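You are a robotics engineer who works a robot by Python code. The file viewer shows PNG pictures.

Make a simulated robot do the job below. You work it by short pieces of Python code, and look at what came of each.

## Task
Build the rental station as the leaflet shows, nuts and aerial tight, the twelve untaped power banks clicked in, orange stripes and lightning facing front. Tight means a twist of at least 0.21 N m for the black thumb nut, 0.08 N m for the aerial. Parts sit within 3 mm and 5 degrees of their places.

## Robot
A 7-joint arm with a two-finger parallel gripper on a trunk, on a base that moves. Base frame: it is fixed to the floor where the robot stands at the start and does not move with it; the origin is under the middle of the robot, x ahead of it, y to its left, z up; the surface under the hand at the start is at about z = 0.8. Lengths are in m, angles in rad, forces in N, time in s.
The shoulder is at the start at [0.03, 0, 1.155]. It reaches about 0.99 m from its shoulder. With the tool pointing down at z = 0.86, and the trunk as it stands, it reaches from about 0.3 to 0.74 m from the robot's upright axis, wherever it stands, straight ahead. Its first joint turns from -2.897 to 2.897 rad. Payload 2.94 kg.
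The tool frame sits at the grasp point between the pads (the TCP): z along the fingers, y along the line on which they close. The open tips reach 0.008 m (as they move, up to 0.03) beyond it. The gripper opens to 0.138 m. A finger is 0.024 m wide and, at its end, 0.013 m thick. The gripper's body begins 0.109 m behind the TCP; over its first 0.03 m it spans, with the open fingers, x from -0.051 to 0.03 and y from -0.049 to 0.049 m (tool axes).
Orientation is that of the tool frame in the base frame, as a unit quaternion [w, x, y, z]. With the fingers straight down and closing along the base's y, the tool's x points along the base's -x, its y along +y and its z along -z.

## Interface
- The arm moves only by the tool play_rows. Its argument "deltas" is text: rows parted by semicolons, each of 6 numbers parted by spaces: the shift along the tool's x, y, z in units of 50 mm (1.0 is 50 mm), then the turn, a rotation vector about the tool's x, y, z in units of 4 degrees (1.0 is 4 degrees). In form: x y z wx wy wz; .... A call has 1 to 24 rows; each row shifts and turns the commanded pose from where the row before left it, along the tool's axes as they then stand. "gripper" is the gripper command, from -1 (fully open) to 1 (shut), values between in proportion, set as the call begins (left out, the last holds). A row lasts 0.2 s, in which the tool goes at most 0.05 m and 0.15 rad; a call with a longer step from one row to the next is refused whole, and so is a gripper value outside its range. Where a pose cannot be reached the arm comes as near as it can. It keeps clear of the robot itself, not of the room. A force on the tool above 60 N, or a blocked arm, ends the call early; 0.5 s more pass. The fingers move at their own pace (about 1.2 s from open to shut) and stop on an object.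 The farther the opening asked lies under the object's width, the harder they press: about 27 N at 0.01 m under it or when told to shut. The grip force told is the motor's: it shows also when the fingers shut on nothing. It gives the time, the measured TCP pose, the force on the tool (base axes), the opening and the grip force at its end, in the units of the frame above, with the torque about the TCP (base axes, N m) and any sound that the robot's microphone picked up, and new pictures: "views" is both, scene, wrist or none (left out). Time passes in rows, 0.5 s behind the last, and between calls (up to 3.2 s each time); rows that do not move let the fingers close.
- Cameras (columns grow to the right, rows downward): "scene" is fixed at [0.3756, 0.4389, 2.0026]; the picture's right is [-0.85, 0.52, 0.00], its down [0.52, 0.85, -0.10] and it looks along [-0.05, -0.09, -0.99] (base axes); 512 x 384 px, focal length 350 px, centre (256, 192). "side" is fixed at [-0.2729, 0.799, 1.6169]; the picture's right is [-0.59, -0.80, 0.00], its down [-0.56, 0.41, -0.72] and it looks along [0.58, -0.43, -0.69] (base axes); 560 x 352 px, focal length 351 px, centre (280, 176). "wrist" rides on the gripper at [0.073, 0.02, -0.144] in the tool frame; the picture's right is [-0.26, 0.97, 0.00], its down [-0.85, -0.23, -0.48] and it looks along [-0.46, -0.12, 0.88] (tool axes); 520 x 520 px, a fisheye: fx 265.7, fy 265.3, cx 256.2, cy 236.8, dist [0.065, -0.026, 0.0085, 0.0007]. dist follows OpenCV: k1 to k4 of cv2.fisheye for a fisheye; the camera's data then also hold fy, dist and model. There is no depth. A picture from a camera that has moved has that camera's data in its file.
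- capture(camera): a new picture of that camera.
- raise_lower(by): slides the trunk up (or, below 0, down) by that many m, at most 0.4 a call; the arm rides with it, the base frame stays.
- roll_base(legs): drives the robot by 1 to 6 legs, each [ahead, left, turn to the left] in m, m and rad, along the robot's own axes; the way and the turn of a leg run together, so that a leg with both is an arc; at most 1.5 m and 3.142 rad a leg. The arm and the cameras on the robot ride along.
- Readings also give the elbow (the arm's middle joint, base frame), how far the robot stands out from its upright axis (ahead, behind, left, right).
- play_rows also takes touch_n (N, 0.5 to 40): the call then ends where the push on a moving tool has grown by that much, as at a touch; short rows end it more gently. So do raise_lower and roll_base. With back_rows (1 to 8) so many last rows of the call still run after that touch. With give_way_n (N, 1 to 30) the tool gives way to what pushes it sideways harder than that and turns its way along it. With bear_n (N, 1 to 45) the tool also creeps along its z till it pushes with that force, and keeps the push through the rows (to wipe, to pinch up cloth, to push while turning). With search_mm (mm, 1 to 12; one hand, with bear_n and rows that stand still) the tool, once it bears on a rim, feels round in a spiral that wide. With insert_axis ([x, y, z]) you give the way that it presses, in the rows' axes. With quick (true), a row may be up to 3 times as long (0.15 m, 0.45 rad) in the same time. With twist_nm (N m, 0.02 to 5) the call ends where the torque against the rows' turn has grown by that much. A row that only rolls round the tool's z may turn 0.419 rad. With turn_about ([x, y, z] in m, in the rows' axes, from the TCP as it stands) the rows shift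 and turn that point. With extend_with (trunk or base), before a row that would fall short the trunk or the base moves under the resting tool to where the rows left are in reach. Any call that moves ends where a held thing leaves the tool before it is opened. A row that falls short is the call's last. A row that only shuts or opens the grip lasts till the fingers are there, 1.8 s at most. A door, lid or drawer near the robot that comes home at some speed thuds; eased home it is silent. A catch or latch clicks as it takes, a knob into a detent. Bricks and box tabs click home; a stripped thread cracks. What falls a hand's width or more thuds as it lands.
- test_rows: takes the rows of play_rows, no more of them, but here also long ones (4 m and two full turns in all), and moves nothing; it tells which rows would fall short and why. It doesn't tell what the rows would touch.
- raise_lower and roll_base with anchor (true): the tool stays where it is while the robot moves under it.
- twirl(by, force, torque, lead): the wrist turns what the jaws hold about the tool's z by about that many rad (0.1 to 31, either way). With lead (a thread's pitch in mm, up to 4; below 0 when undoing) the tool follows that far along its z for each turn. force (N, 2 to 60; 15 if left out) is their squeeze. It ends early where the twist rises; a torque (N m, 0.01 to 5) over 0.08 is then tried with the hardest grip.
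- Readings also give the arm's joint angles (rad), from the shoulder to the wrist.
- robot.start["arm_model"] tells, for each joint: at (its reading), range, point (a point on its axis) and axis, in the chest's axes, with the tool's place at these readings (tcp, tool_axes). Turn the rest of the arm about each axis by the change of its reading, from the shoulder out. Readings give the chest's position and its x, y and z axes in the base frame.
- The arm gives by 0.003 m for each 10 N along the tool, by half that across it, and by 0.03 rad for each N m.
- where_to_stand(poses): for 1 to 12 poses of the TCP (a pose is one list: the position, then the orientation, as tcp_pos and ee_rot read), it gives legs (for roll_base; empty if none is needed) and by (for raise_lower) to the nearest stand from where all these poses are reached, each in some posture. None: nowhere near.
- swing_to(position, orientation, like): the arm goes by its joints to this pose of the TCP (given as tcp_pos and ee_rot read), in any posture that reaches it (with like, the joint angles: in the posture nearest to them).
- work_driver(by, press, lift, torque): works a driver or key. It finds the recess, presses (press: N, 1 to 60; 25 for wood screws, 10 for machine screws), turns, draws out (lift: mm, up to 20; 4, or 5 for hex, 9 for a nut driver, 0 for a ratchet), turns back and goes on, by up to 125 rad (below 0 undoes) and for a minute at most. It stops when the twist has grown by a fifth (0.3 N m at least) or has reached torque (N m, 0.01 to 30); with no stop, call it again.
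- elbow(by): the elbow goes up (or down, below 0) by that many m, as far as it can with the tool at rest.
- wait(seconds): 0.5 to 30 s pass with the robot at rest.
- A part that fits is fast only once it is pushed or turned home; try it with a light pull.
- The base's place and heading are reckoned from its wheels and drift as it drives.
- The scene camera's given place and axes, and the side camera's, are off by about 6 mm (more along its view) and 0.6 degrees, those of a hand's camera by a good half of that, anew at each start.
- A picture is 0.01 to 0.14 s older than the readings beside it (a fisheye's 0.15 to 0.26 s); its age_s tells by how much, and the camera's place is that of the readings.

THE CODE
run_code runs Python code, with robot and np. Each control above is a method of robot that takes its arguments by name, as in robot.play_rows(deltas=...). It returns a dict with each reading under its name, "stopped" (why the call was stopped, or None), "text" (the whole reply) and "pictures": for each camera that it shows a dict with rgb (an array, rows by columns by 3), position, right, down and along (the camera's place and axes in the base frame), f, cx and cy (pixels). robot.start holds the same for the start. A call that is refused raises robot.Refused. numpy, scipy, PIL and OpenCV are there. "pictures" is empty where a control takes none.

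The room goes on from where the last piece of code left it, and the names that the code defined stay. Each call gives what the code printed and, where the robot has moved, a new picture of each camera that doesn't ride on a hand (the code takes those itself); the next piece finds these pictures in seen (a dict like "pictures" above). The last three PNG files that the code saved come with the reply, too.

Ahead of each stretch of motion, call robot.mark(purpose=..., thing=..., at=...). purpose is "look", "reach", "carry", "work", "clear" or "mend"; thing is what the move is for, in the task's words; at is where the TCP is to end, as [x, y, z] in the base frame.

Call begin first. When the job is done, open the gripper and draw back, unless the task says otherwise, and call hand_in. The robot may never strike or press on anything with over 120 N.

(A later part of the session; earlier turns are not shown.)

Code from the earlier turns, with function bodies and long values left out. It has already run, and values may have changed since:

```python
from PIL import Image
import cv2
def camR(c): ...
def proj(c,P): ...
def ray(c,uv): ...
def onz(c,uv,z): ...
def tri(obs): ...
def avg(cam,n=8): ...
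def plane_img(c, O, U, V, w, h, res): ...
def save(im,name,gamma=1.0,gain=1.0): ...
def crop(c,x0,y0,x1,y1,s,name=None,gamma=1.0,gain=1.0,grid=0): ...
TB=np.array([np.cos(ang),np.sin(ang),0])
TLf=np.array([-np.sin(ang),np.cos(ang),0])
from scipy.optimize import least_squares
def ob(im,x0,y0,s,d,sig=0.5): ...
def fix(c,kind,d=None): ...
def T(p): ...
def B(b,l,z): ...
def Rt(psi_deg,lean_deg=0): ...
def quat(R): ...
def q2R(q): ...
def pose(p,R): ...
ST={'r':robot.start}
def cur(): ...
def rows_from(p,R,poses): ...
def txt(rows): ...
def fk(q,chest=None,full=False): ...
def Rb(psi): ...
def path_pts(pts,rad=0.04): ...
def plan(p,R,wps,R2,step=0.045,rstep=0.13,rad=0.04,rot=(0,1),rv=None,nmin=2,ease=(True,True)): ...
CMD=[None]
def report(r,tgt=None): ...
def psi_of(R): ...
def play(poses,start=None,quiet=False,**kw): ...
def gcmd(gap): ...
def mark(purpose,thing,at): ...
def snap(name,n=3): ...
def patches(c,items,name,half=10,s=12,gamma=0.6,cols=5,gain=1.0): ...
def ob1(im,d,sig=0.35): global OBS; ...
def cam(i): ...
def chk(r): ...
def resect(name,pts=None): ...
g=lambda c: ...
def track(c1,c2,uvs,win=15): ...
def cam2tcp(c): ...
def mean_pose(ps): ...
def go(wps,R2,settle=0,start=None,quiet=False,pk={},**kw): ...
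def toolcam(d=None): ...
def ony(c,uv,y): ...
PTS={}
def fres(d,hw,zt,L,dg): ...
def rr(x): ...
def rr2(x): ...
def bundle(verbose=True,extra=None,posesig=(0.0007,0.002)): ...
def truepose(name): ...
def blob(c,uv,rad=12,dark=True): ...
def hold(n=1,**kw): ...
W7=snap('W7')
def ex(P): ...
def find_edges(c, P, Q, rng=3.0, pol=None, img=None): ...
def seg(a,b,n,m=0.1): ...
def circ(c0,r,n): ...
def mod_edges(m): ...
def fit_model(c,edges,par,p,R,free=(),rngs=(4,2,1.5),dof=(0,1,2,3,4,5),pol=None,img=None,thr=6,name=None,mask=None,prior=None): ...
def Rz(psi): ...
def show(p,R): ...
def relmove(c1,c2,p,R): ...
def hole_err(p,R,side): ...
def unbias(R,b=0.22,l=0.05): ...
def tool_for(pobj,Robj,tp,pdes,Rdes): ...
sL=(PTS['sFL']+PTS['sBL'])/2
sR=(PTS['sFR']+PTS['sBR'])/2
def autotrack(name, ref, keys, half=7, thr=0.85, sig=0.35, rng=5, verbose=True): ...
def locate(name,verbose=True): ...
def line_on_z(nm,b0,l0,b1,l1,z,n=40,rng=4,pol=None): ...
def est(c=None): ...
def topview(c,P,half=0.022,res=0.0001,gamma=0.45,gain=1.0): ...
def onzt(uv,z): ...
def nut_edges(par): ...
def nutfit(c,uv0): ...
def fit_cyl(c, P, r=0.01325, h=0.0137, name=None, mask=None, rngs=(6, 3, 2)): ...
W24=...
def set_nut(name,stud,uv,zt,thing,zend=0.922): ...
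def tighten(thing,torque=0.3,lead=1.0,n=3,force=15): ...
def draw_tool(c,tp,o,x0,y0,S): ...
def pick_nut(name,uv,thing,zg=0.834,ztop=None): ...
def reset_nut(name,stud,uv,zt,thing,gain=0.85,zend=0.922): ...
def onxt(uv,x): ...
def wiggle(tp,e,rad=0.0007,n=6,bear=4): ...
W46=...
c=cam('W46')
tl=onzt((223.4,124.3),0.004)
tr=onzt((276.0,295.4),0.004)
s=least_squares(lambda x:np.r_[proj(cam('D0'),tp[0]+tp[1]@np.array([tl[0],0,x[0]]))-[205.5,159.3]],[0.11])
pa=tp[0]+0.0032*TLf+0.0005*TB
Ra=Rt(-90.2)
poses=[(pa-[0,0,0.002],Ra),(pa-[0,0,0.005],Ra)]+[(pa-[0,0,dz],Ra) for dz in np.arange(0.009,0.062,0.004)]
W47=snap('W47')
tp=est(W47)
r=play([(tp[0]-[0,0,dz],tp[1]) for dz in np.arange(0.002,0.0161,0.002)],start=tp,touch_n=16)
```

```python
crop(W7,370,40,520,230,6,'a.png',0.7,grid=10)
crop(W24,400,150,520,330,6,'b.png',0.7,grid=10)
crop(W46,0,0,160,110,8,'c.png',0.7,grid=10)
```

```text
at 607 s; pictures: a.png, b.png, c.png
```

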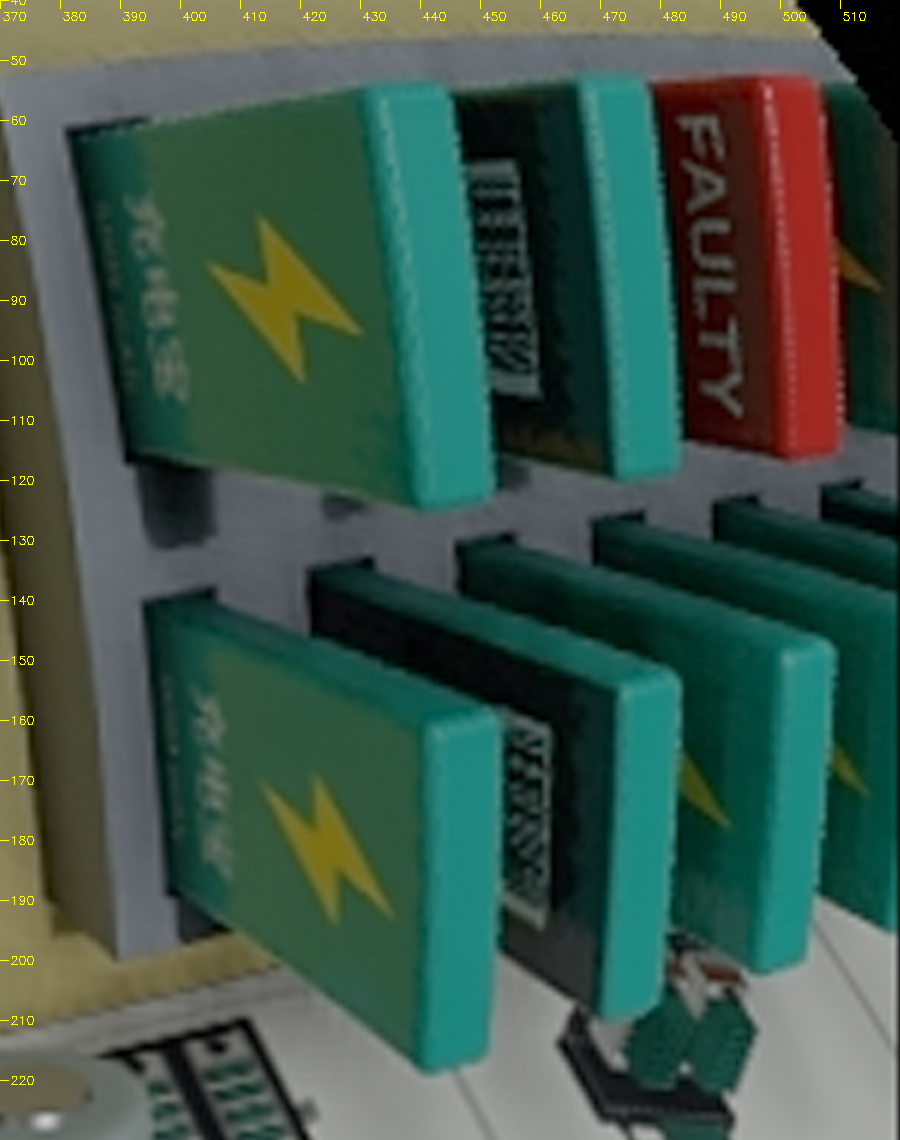

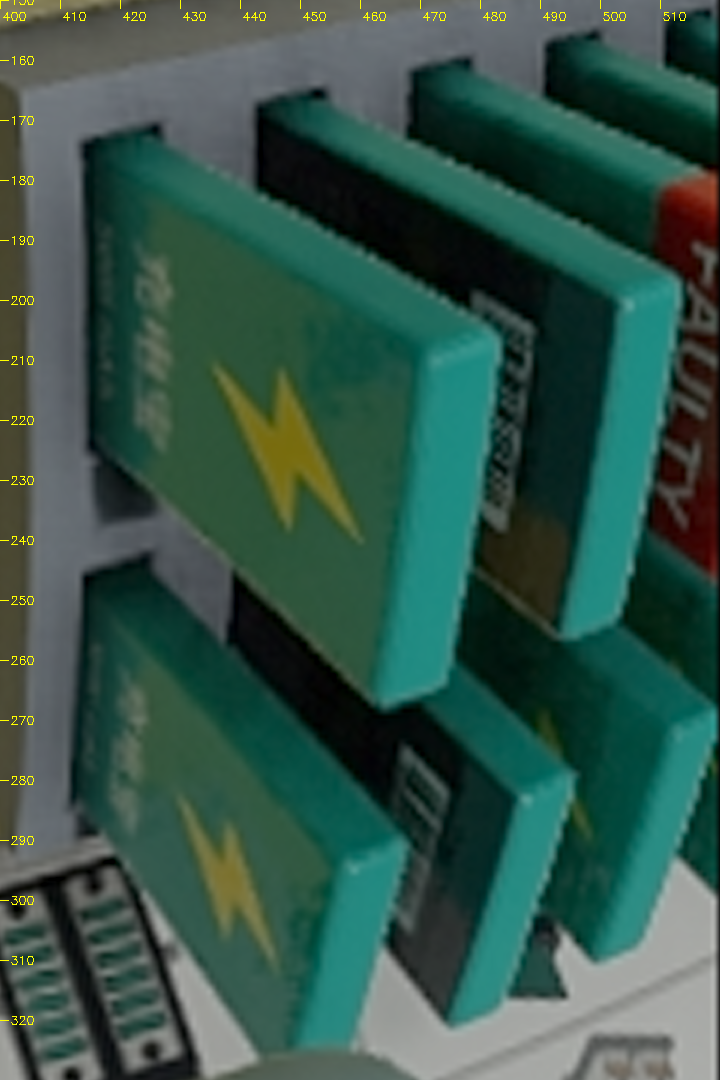

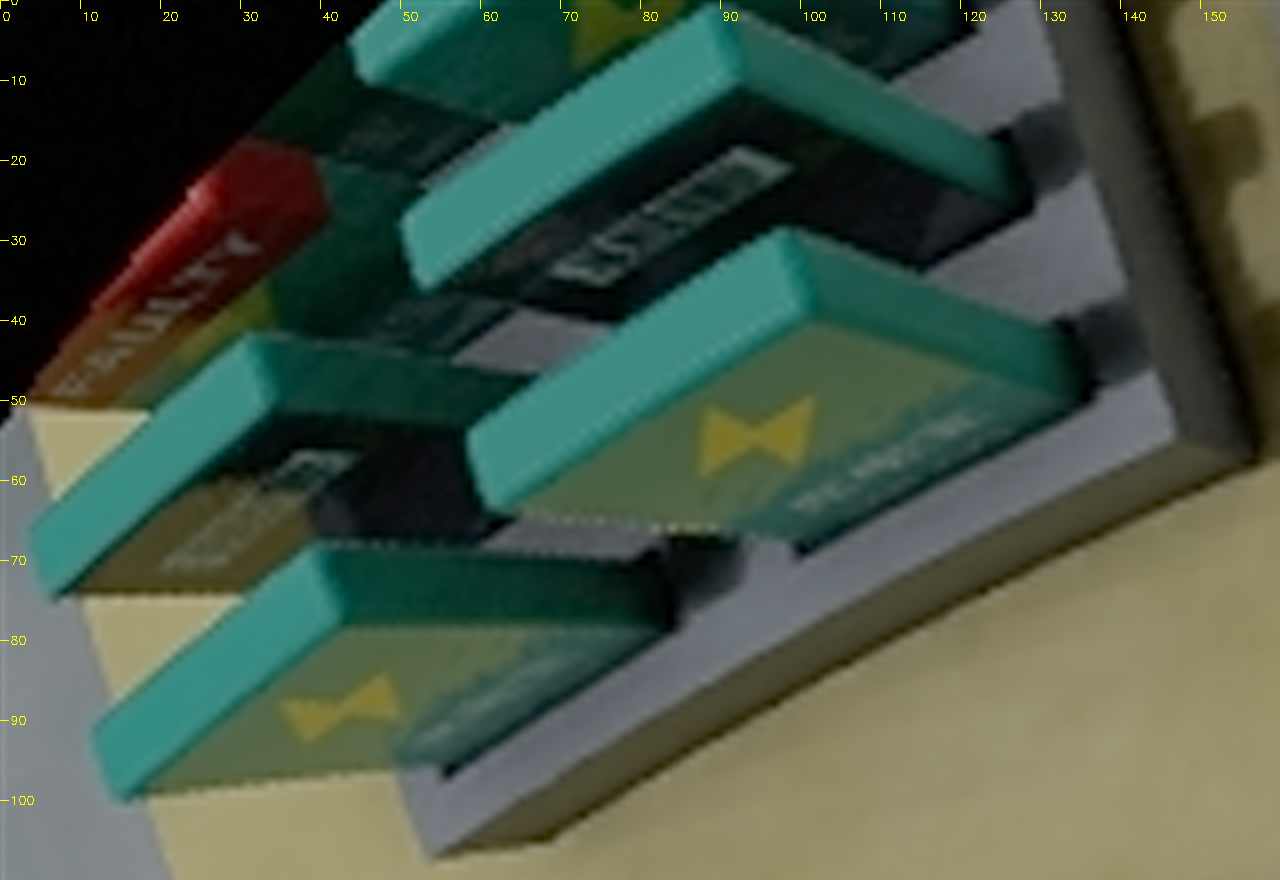

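```python
f7=lambda u,v:(370+u/6,40+v/6); f24=lambda u,v:(400+u/6,150+v/6); f46=lambda u,v:(u/8,v/8)
data={'F1f':[('W7',f7(403,82)),('W24',f24(463,340)),('W46',f46(106,770))],
'F1b':[('W7',f7(455,507)),('W24',f24(412,700)),('W46',f46(332,580))],
'B1f':[('W7',f7(462,716)),('W24',f24(377,852)),('W46',f46(480,473))],
'B1b':[('W7',f7(453,1070)),('W46',f46(803,265))],
'F2f':[('W7',f7(612,77)),('W24',f24(649,288)),('W46',f46(40,565))],
'F2b':[('W7',f7(648,477)),('W24',f24(590,632)),('W46',f46(262,372))],
'B2f':[('W7',f7(650,677)),('W24',f24(548,786)),('W46',f46(411,255))],
'B2b':[('W7',f7(628,1016)),('W24',f24(470,1018)),('W46',f46(735,45))]}
for k,v in data.items():
    p,e=tri([(cam(n),uv) for n,uv in v]); print(k,T(p),[x.tolist() for x in e])
for nm,uv in (('W24',f24(83,143)),('W24',f24(160,123)),('W7',f7(66,130)),('W7',f7(127,464)),('W7',f7(143,605)),('W7',f7(215,590)),('W46',f46(441,778)),('W46',f46(680,625)),('W46',f46(795,555)),('W46',f46(1095,400))): print(T(onz(cam(nm),uv,PTS['rkFRt'][2])))
ZT=0.919
im=plane_img(cam('S0'),B(0.62,0.58,ZT),-TLf,-TB,0.38,0.24,0.0003)
o=(np.clip(im/255,0,1)**0.7*255).astype(np.uint8).copy()
for l in np.arange(0.22,0.58,0.02): x=int((0.58-l)/0.0003); cv2.line(o,(x,0),(x,10),(255,255,0),1); cv2.putText(o,'%.2f'%l,(x-14,24),0,0.4,(255,255,0),1)
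for b in np.arange(0.40,0.62,0.02): y=int((0.62-b)/0.0003); cv2.line(o,(0,y),(10,y),(255,255,0),1); cv2.putText(o,'%.2f'%b,(12,y+4),0,0.4,(255,255,0),1)
Image.fromarray(o).save('a.png')
```

```text
F1f [0.4294 0.2527 0.928 ] [[-0.4, 0.5], [-0.7, -0.15], [-0.68, -0.31]]
F1b [0.4882 0.2533 0.929 ] [[-0.06, 0.42], [-0.5, -0.24], [-0.45, -0.19]]
B1f [0.5194 0.2538 0.9287] [[-0.06, 0.53], [-0.47, -0.33], [-0.5, -0.21]]
B1b [0.5784 0.2544 0.9286] [[-0.25, 0.04], [-0.15, -0.17]]
F2f [0.4294 0.2909 0.9282] [[-0.59, 0.5], [-0.16, -0.19], [-0.54, -0.19]]
F2b [0.4873 0.2907 0.9297] [[-0.28, 0.04], [-0.48, 0.04], [-0.47, -0.33]]
B2f [0.5189 0.2915 0.9292] [[-0.36, 0.53], [-0.22, -0.32], [-0.53, -0.22]]
B2b [0.5775 0.2918 0.9287] [[-0.75, 0.24], [-0.25, -0.09], [-0.73, -0.64]]
[0.4284 0.2451 0.8379]
[0.4277 0.2616 0.8379]
[0.4275 0.2449 0.8379]
[0.4905 0.2463 0.8379]
[0.5182 0.2462 0.8379]
[0.5179 0.2625 0.8379]
[0.4261 0.2451 0.8379]
[0.4893 0.2456 0.8379]
[0.5164 0.2463 0.8379]
[0.5794 0.2465 0.8379]
at 607 s; pictures: a.png
```

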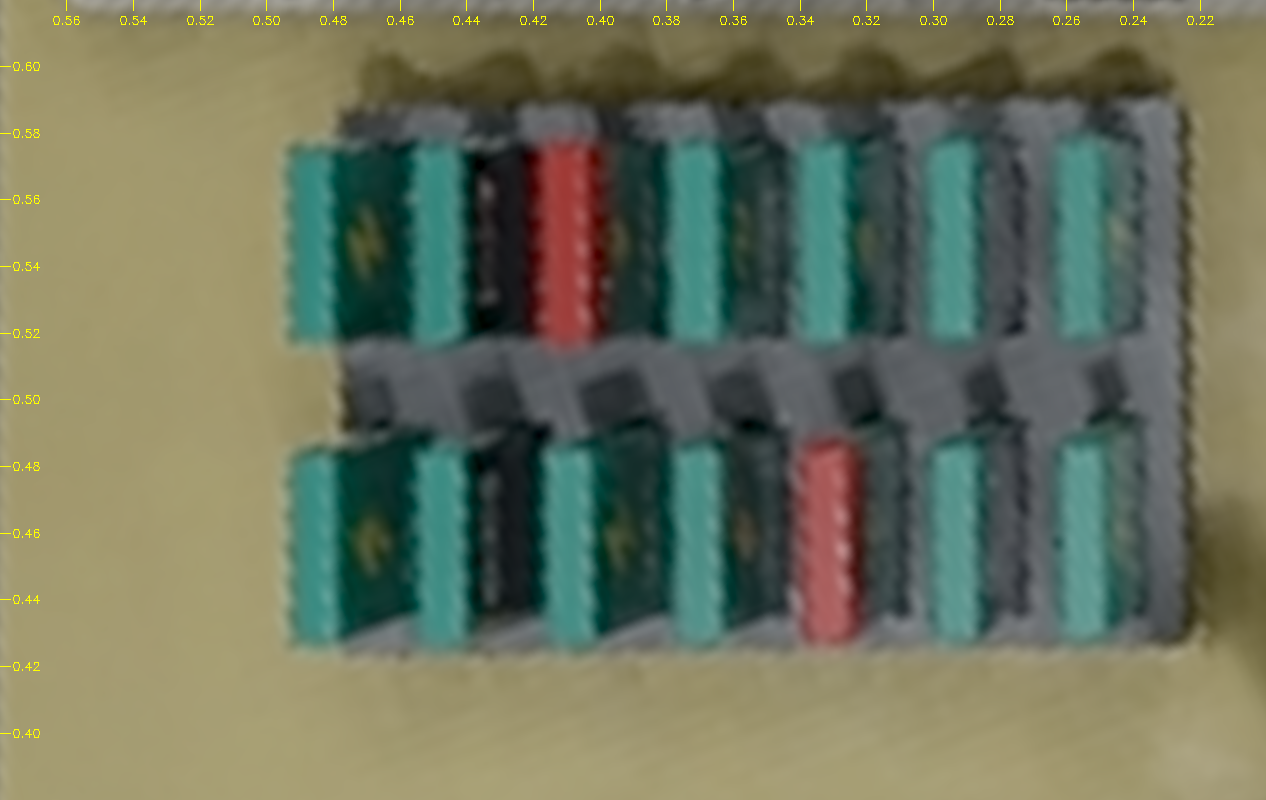

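```python
CMD[0]=est(W47); CMD[0]=(np.r_[CMD[0][0][:2],1.033],CMD[0][1]); p0=CMD[0][0]
ZB=0.929
def bank_pos(k): return B(0.4587 if k[0]=='F' else 0.5487,0.2533+0.038*(int(k[1])-1)+(0.0008 if k[0]=='B' else 0),ZB)
FACE=dict(F1=90,F2=-90,F4=90,F5=90,F6=-90,F7=90,B1=90,B2=-90,B3=90,B4=90,B6=-90,B7=90)
mark('clear','sign',p0+[0,0,0.06])
r=play([CMD[0],CMD[0],(p0+[0,0,0.004],CMD[0][1])],start=CMD[0],gripper=gcmd(0.072),quiet=True)
k='B2'; bp=bank_pos(k); hov=bp+[0,0,0.043]
mark('reach','power bank 1',bp+[0,0,0.009])
r=go([np.r_[p0[:2],1.095],B(0.57,0.20,1.09),np.r_[hov[:2],1.04],hov],Rt(FACE[k]),settle=2,pk=dict(rad=[0.025,0.06,0.05],step=0.045))
W48=snap('W48'); c=cam('W48')
crop(W48,0,0,520,400,2.5,'a.png',0.7,grid=20)
D7=avg('side',3); crop(D7,185,95,250,185,10,'c.png',0.55,grid=10)
```

```text
t=611.6 T=[0.5493 0.2958 0.9702] psi=-90.18 tilt=[-0.05  0.1 ] F=[-0.5 -0.8 -0.3] M=[0.01 0.   0.02] gap=0.0720 gf=0.0 q7=2.12 stop=None
   err mm [ 0.63  3.72 -1.8 ] deg [ 0.1   0.05 -0.18]
   mean force: [-0.24, 0.41, -0.28] | joints allow a turn about the tool's z of: [1.571, -5.934]
at 612 s; pictures: scene, side, a.png, c.png
```

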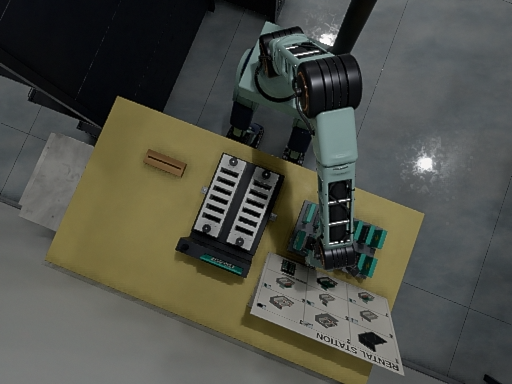

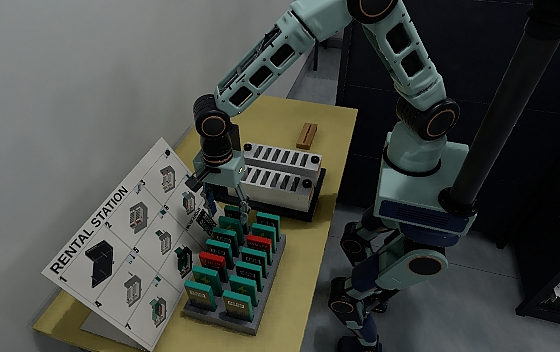

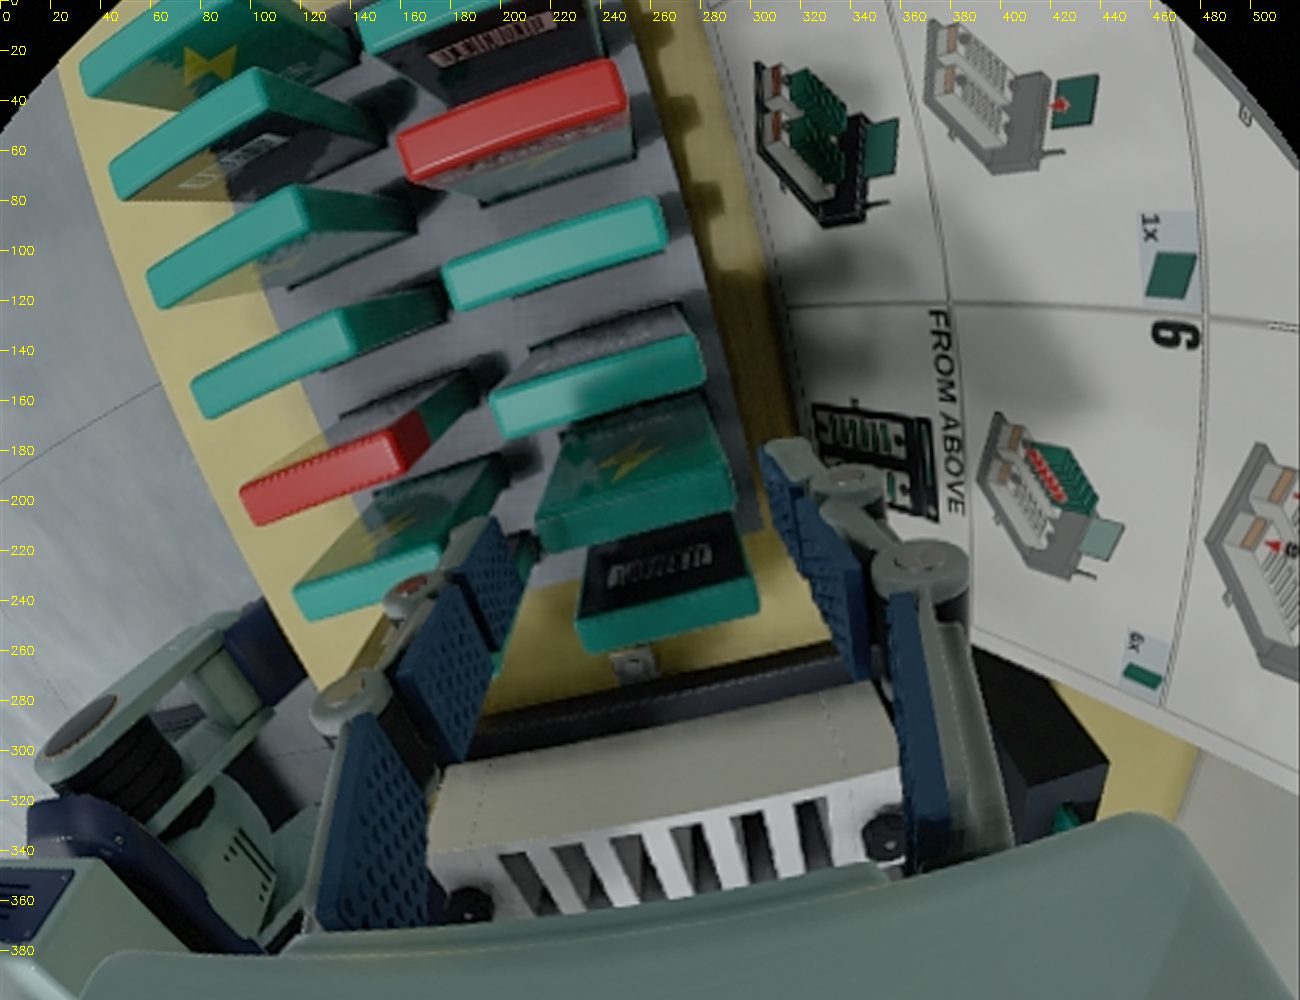

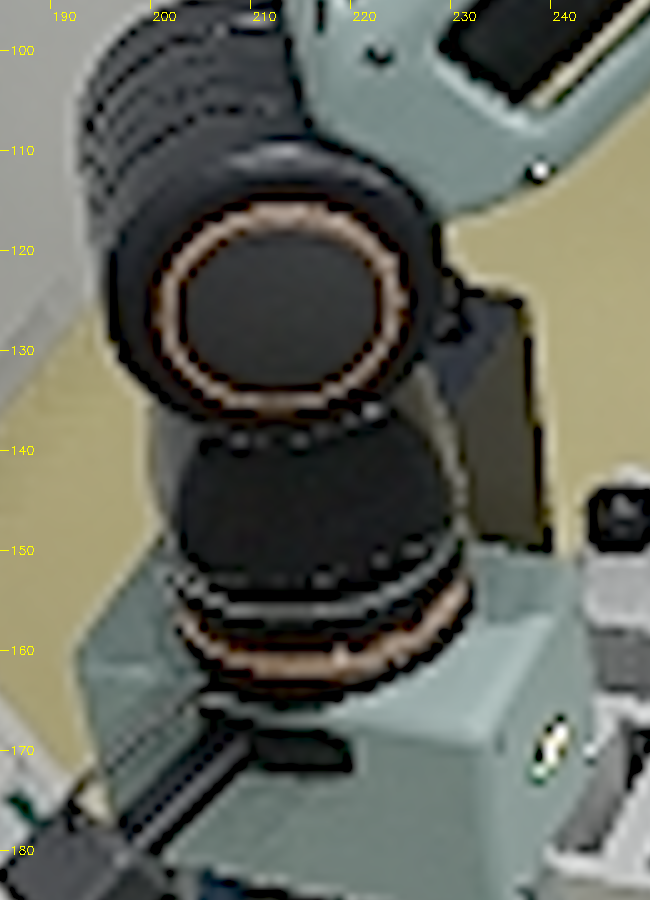

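```python
c=cam('W48'); _=crop(c,0,0,520,520,2,'a.png',gamma=0.7,grid=20); _=crop(c,170,120,340,290,6,'b.png',gamma=0.7,grid=10)
```

```text
at 612 s; pictures: a.png, b.png
```

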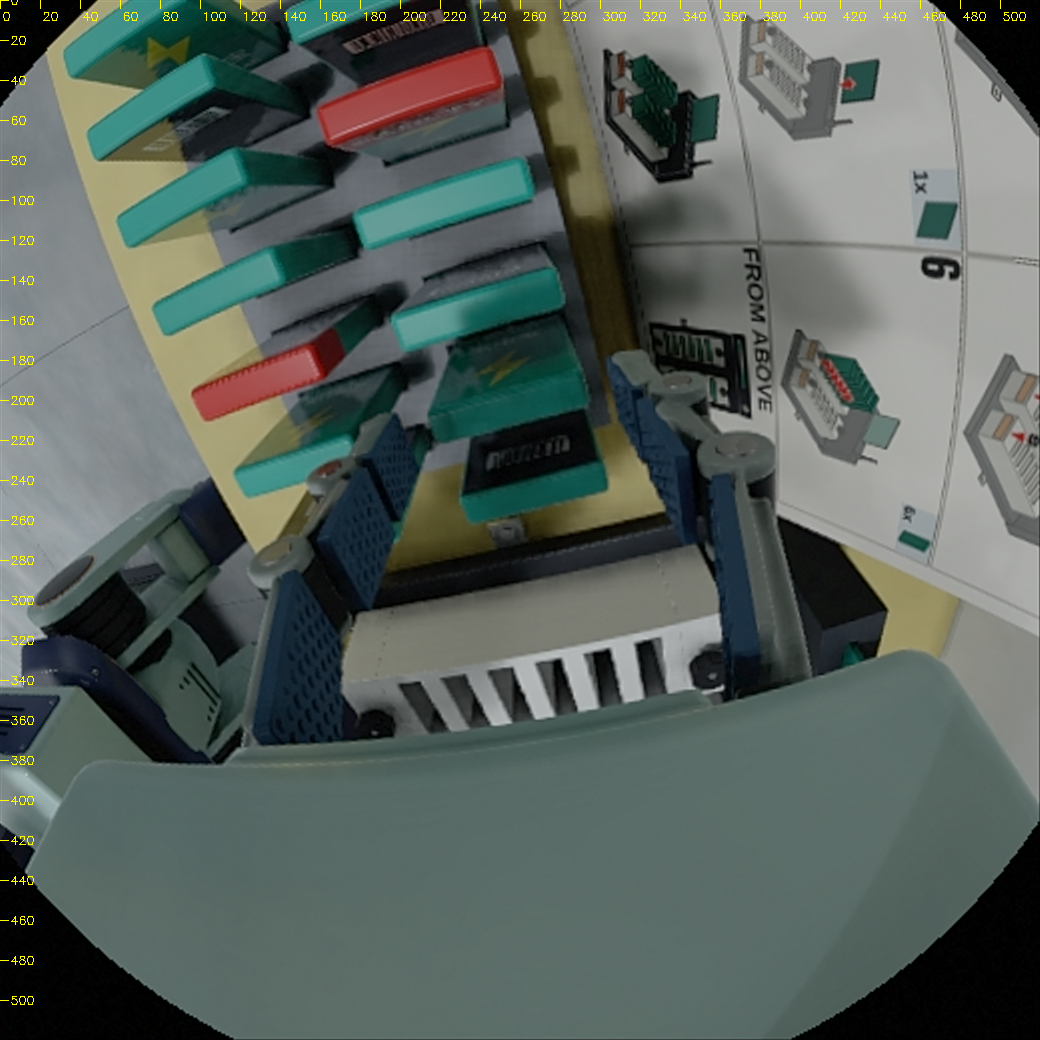

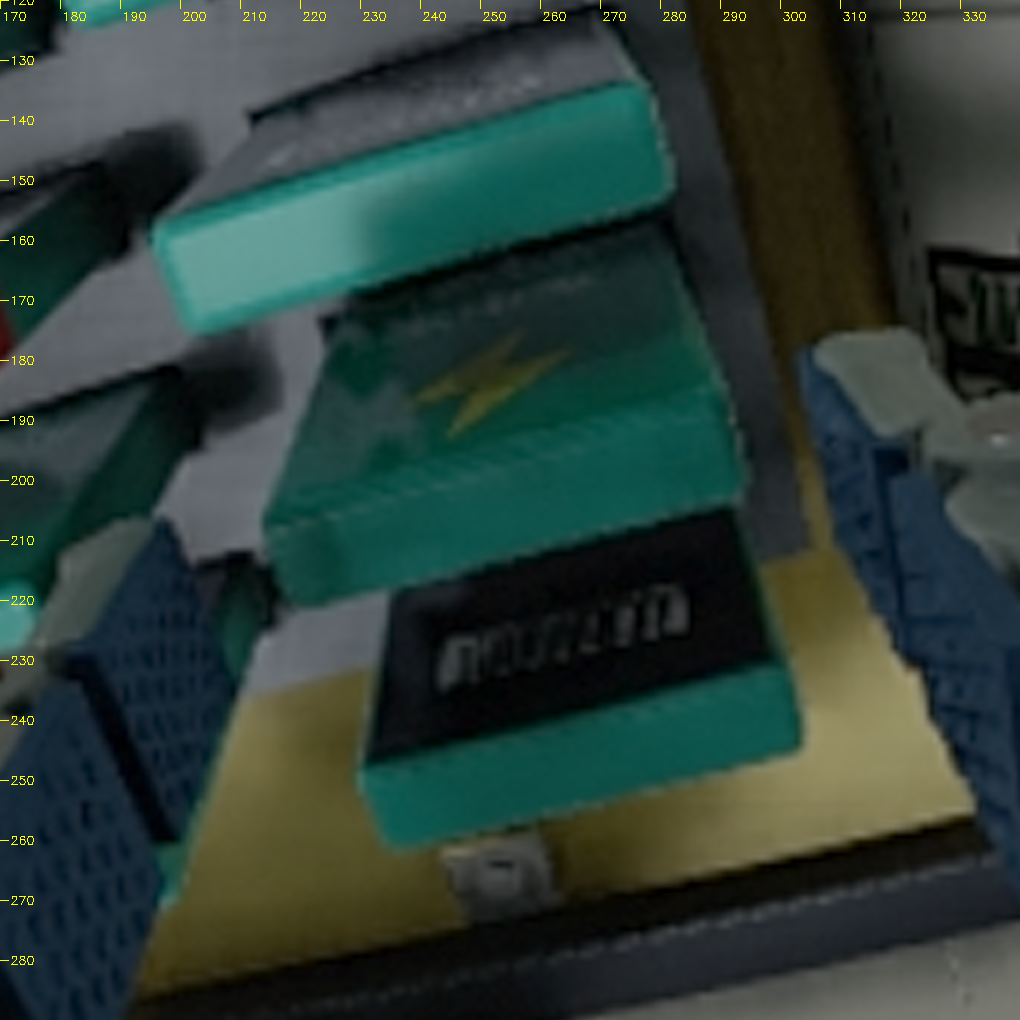

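```python
c=cam('W48'); tp=truepose('W48'); print(T(tp[0]),T(CMD[0][0]))
def bank_top(m):
    w,t=m; cs=[(-t/2,-w/2,0),(t/2,-w/2,0),(t/2,w/2,0),(-t/2,w/2,0)]
    E=[seg(cs[j],cs[(j+1)%4],6 if j%2==0 else 16,0.25 if j%2==0 else 0.08) for j in range(4)]
    return np.vstack([e[0] for e in E]),np.vstack([e[1] for e in E])
def gch(c): return c['rgb'][...,1].astype(float)
def teal(c):
    a=c['rgb'].astype(float); return a[...,1]-a[...,0]
for k,cs in {'B2':[(213.3,206),(218.5,222),(295,202),(290,184.3)],'B3':[(194.5,157.8),(201,176.5),(283,152.5),(277.5,132.5)],'B1':[(229.8,247.8),(234.5,262.3),(304.2,244.5),(301,229.8)]}.items():
    P=T(onz(c,np.array(cs,float),0.929).T).T if False else np.array([T(onz(c,np.array(u,float),0.929)) for u in cs]); print(k,P.round(4).tolist(),P.mean(0))
for k in ['B1','B2','B3','B4','B5','F3','F4','F5','F6','F7']:
    p,R,par,q=fit_model(c,bank_top,[0.060,0.014],bank_pos(k),Rz(90),free=(0,1),dof=(0,1,5),img=teal(c),thr=4,rngs=(5,3,1.5),name='a.png' if k=='B2' else None)
    print(k,show(p,R),par,q)
```

```text
[0.5473 0.2947 0.9704] [0.5487 0.2921 0.972 ]
B2 [[0.5172, 0.2991, 0.929], [0.5166, 0.2856, 0.929], [0.5758, 0.286, 0.929], [0.5752, 0.3002, 0.929]] [0.5462 0.2927 0.929 ]
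B3 [[0.5164, 0.337, 0.929], [0.5162, 0.3229, 0.929], [0.5757, 0.3237, 0.929], [0.5755, 0.3378, 0.929]] [0.5459 0.3304 0.929 ]
B1 [[0.5178, 0.2616, 0.929], [0.5171, 0.2473, 0.929], [0.5756, 0.2486, 0.929], [0.5756, 0.2623, 0.929]] [0.5465 0.255  0.929 ]
B1 [0.5465 0.2546 0.929 ] yaw 90.85 tilt(b,l of up) [0. 0.] [0.0589 0.0137] (44, 0.06)
B2 [0.546  0.2928 0.929 ] yaw 89.97 tilt(b,l of up) [0. 0.] [0.0589 0.0149] (43, 0.17)
B3 [0.5458 0.3302 0.929 ] yaw 90.52 tilt(b,l of up) [0. 0.] [0.0592 0.0142] (44, 0.05)
B4 [0.5486 0.3679 0.929 ] yaw 90.47 tilt(b,l of up) [0. 0.] [0.0659 0.0143] (40, 0.05)
B5 [0.402  0.4399 0.929 ] yaw 97.91 tilt(b,l of up) [0. 0.] [0.0801 0.0199] (1, 0.0)
F3 [0.4561 0.3295 0.929 ] yaw 90.47 tilt(b,l of up) [0. 0.] [0.0593 0.0147] (44, 0.04)
F4 [0.4558 0.3672 0.929 ] yaw 90.56 tilt(b,l of up) [0. 0.] [0.0587 0.0141] (44, 0.05)
F5 [0.4555 0.4048 0.929 ] yaw 90.64 tilt(b,l of up) [0. 0.] [0.0586 0.0144] (44, 0.08)
F6 [0.4594 0.4427 0.929 ] yaw 90.67 tilt(b,l of up) [0. 0.] [0.0671 0.014 ] (38, 0.05)
F7 [0.4661 0.4803 0.929 ] yaw 90.95 tilt(b,l of up) [0. 0.] [0.0812 0.015 ] (24, 0.04)
at 612 s; pictures: a.png
```

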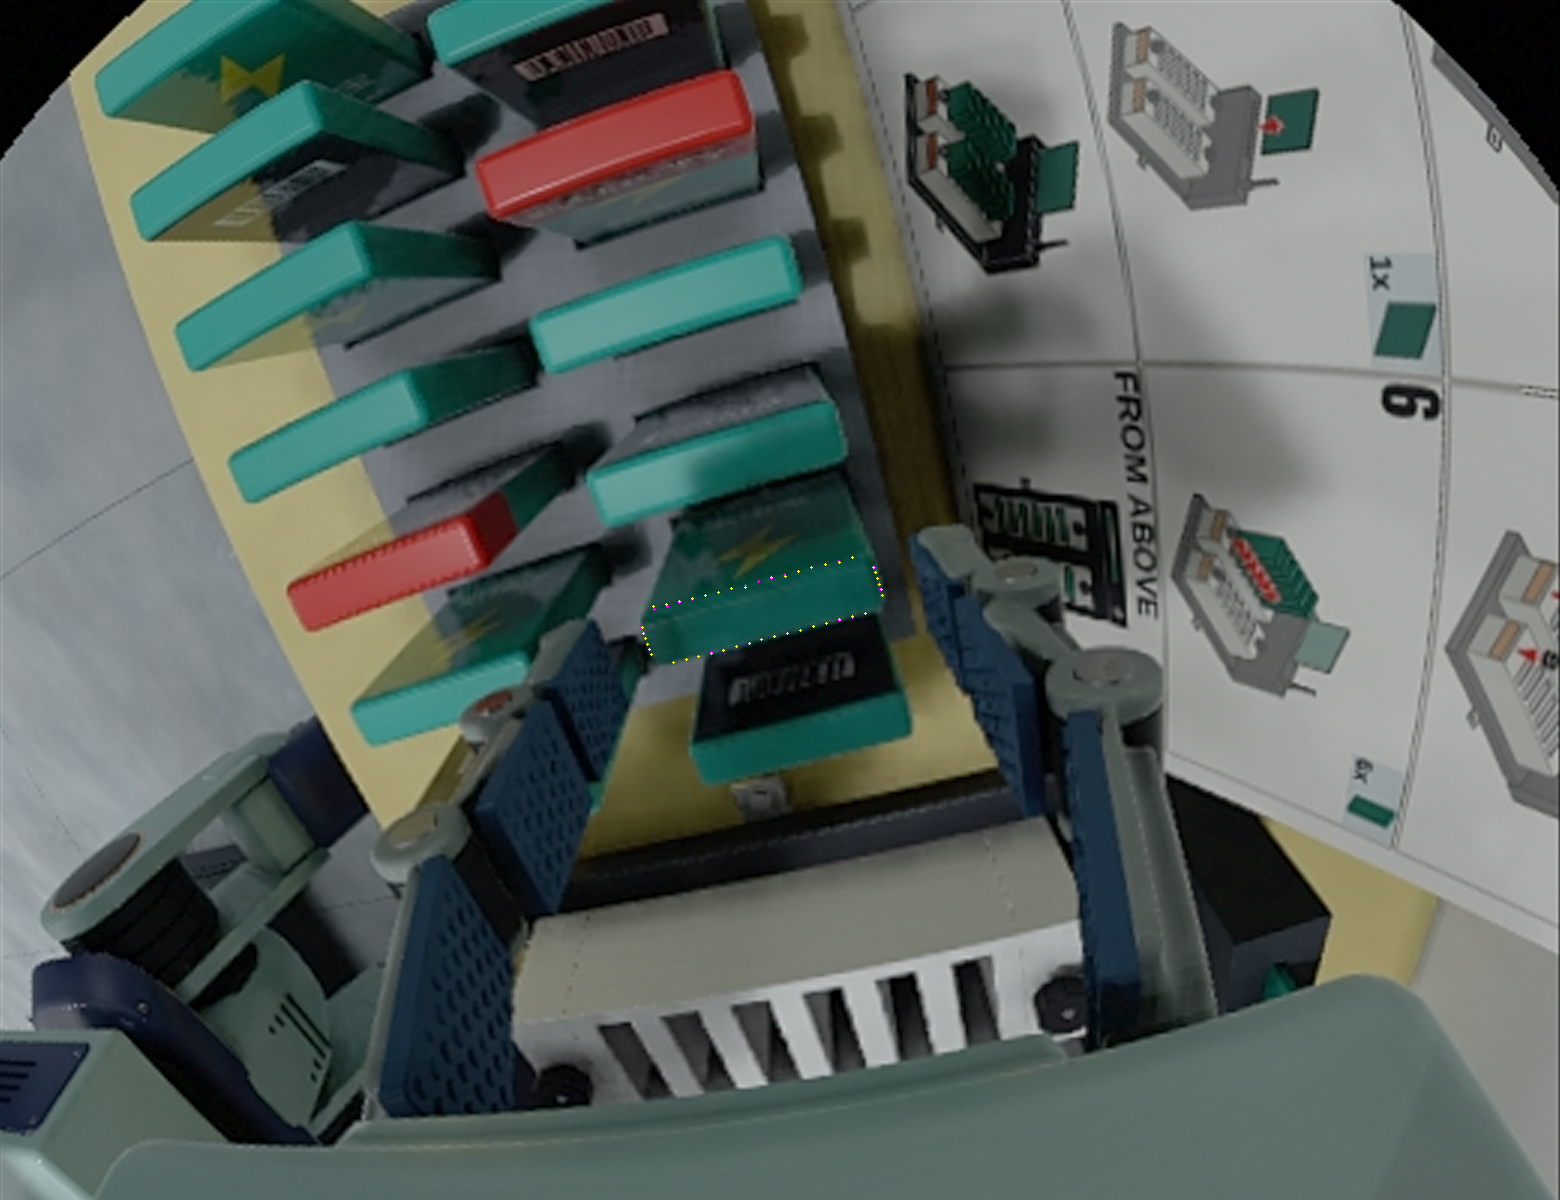

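```python
tgt=B(0.5481,0.2910,0.938); mark('reach','power bank 1',tgt)
r=go([tgt],Rt(-89.6),settle=2,touch_n=6)
c=snap('W49'); tp=truepose('W49'); c=cam('W49'); print(T(tp[0]))
for k in ['B1','B2','B3','F3','F4']:
    p,R,par,q=fit_model(c,bank_top,[0.059,0.014],bank_pos(k)+B(-0.002,0,0),Rz(90.4),free=(0,1),dof=(0,1,5),img=teal(c),thr=4,rngs=(5,3,1.5),name='a.png' if k=='B2' else None)
    print(k,show(p,R),par,q, (tp[1].T@(p-tp[0])).round(4))
```

```text
t=613.7 T=[0.5484 0.2933 0.9376] psi=-89.46 tilt=[0.1  0.05] F=[-0.   1.1  0. ] M=[ 0.01  0.01 -0.01] gap=0.0720 gf=0.0 q7=2.10 stop=None
   err mm [ 0.3   2.26 -0.4 ] deg [ 0.05 -0.1   0.14]
   mean force: [-0.34, 0.3, -0.01] | joints allow a turn about the tool's z of: [1.745, -5.934]
[0.5471 0.2916 0.9374]
B1 [0.5479 0.2543 0.929 ] yaw 91.22 tilt(b,l of up) [0. 0.] [0.059  0.0136] (44, 0.07) [-0.0373  0.0004  0.0083]
B2 [0.5468 0.2928 0.929 ] yaw 90.40 tilt(b,l of up) [0. 0.] [0.0577 0.0151] (42, 0.16) [ 0.0011 -0.0002  0.0084]
B3 [0.5473 0.3302 0.929 ] yaw 90.62 tilt(b,l of up) [0. 0.] [0.0591 0.014 ] (44, 0.05) [0.0386 0.0006 0.0085]
F3 [0.4573 0.3295 0.929 ] yaw 90.56 tilt(b,l of up) [0. 0.] [0.0598 0.0147] (44, 0.06) [ 0.0389 -0.0894  0.0084]
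F4 [0.4571 0.3672 0.929 ] yaw 90.63 tilt(b,l of up) [0. 0.] [0.0591 0.0142] (44, 0.04) [ 0.0766 -0.0891  0.0085]
at 614 s; pictures: scene, side, a.png
```

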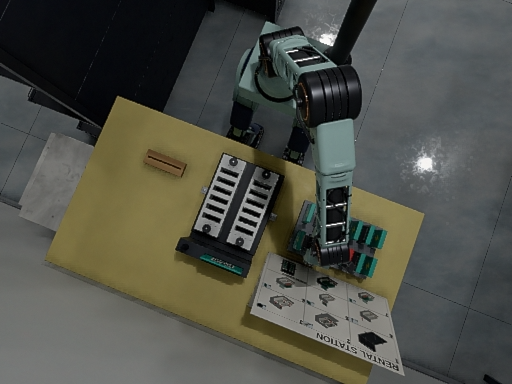

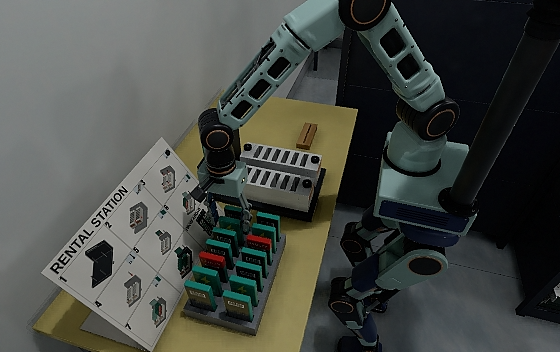

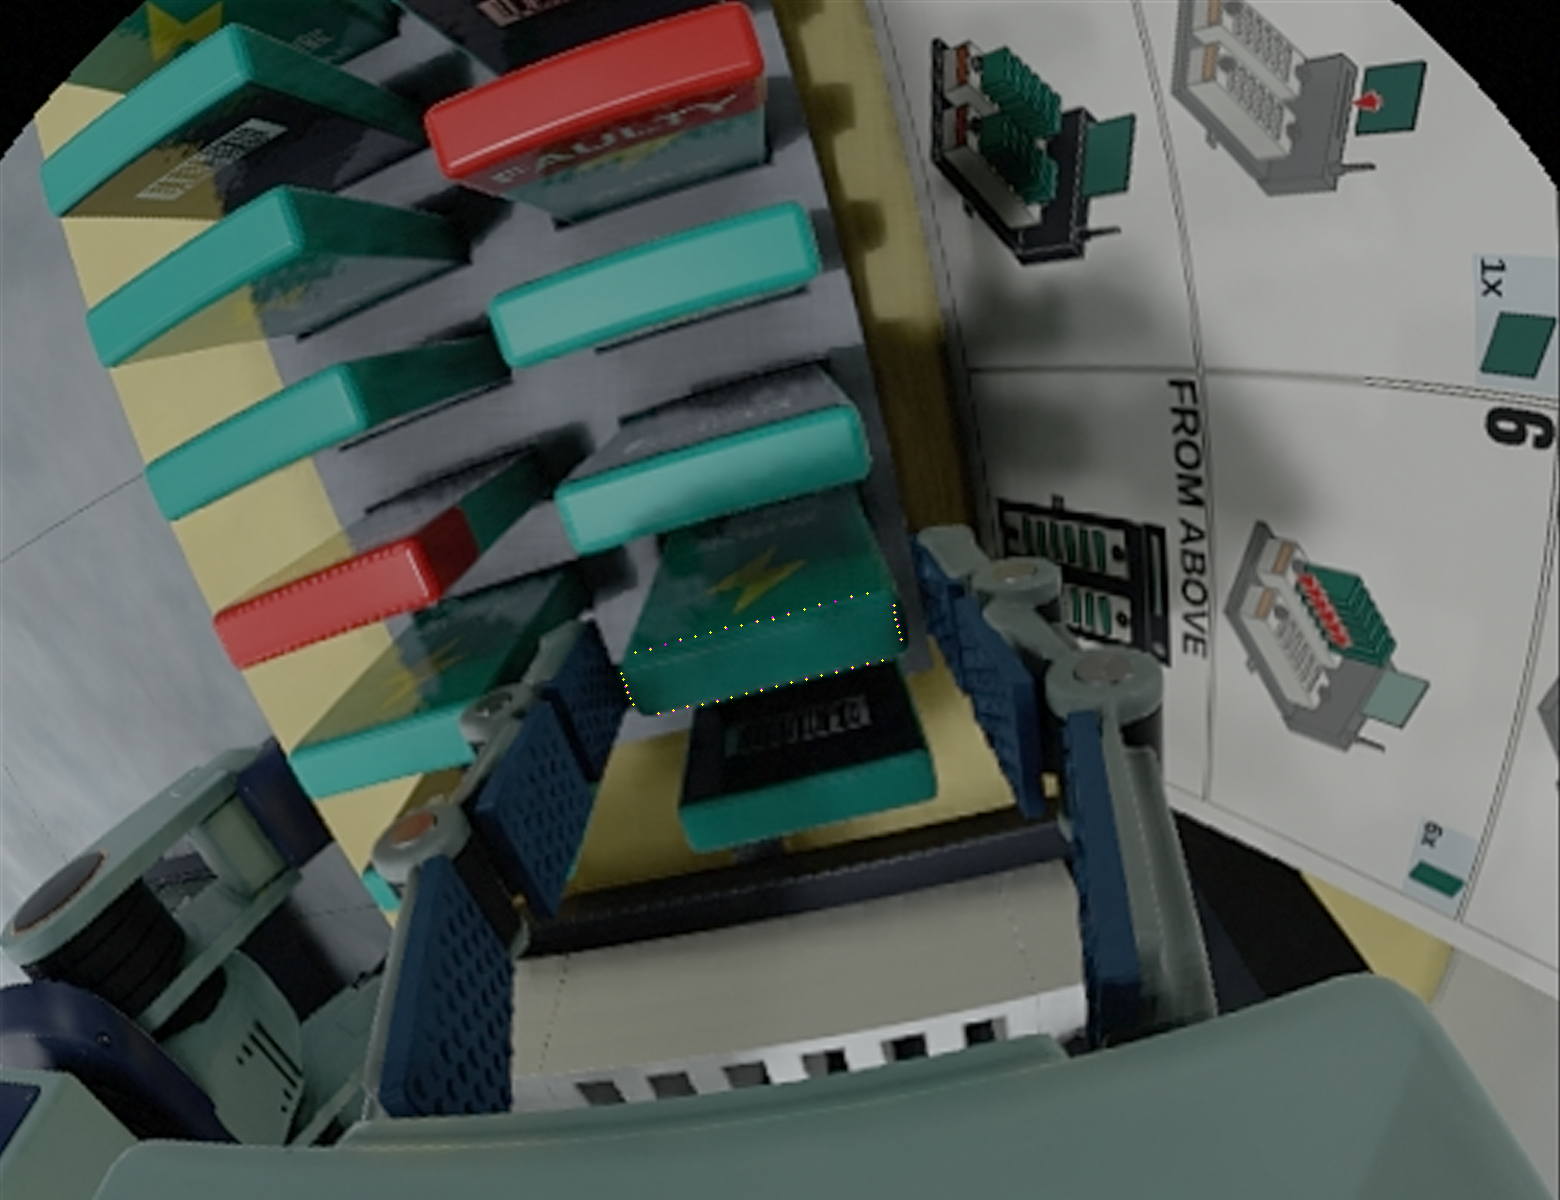

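```python
r=hold(1,gripper=gcmd(0.045))
c=snap('W50')
def slot_pos(side,k):  # k=0 front .. 5 back
    c0,yaw=(sL,-0.4) if side=='L' else (sR,0.07)
    return np.r_[c0[:2],0.8885]+Rz(yaw)@np.array([(k-2.5)*0.0307,0,0]),yaw
def carry(side,k,zh,ztop=1.09,off=(0,0),settle=2):
    p0=CMD[0][0]; s,yaw=slot_pos(side,k); s=s+B(off[0],off[1],0)
    up=np.r_[p0[:2],ztop]; ov=np.r_[s[:2],ztop]; hv=np.r_[s[:2],zh]
    L1=ztop-p0[2]; L2=np.linalg.norm(ov-up); L3=ztop-zh; L=L1+L2+L3
    return go([up,ov,hv],Rt(yaw),settle=settle,pk=dict(rad=0.04,rot=((L1-0.008)/L,(L1+L2-0.01)/L)))
print(T(slot_pos('L',5)[0]),B(0,0,0))
s,_=slot_pos('L',5); mark('carry','power bank 1',np.r_[s[:2],1.043])
if 0.054<r['finger_gap']<0.062:
    r=carry('L',5,1.043)
    c=snap('W51',4); c=cam('W51'); _=crop(c,0,0,520,520,2,'a.png',gamma=0.7,grid=20); _=crop(c,180,100,330,250,7,'b.png',gamma=0.7,grid=10)
```

```text
t=614.5 T=[0.5483 0.2932 0.9376] psi=-89.46 tilt=[0.1  0.05] F=[-0.2  0.3 -0.9] M=[0.02 0.01 0.04] gap=0.0597 gf=27.2 q7=2.10 stop=None
   err mm [ 0.24  2.18 -0.4 ] deg [ 0.05 -0.1   0.14]
   mean force: [0.24, 0.1, 0.05] | joints allow a turn about the tool's z of: [1.745, -5.934]
[0.5855 0.0808 0.8885] [0. 0. 0.]
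t=618.9 T=[0.5859 0.0836 1.0392] psi=-0.48 tilt=[0.18 0.18] F=[ 0.5 -0.5 -2. ] M=[0.04 0.02 0.02] gap=0.0597 gf=26.9 q7=0.15 stop=None
   err mm [ 0.39  2.75 -3.8 ] deg [ 0.18 -0.18 -0.08]
   mean force: [0.05, 0.01, -1.63] | joints allow a turn about the tool's z of: [3.665, -4.014]
at 619 s; pictures: scene, side, a.png, b.png
```

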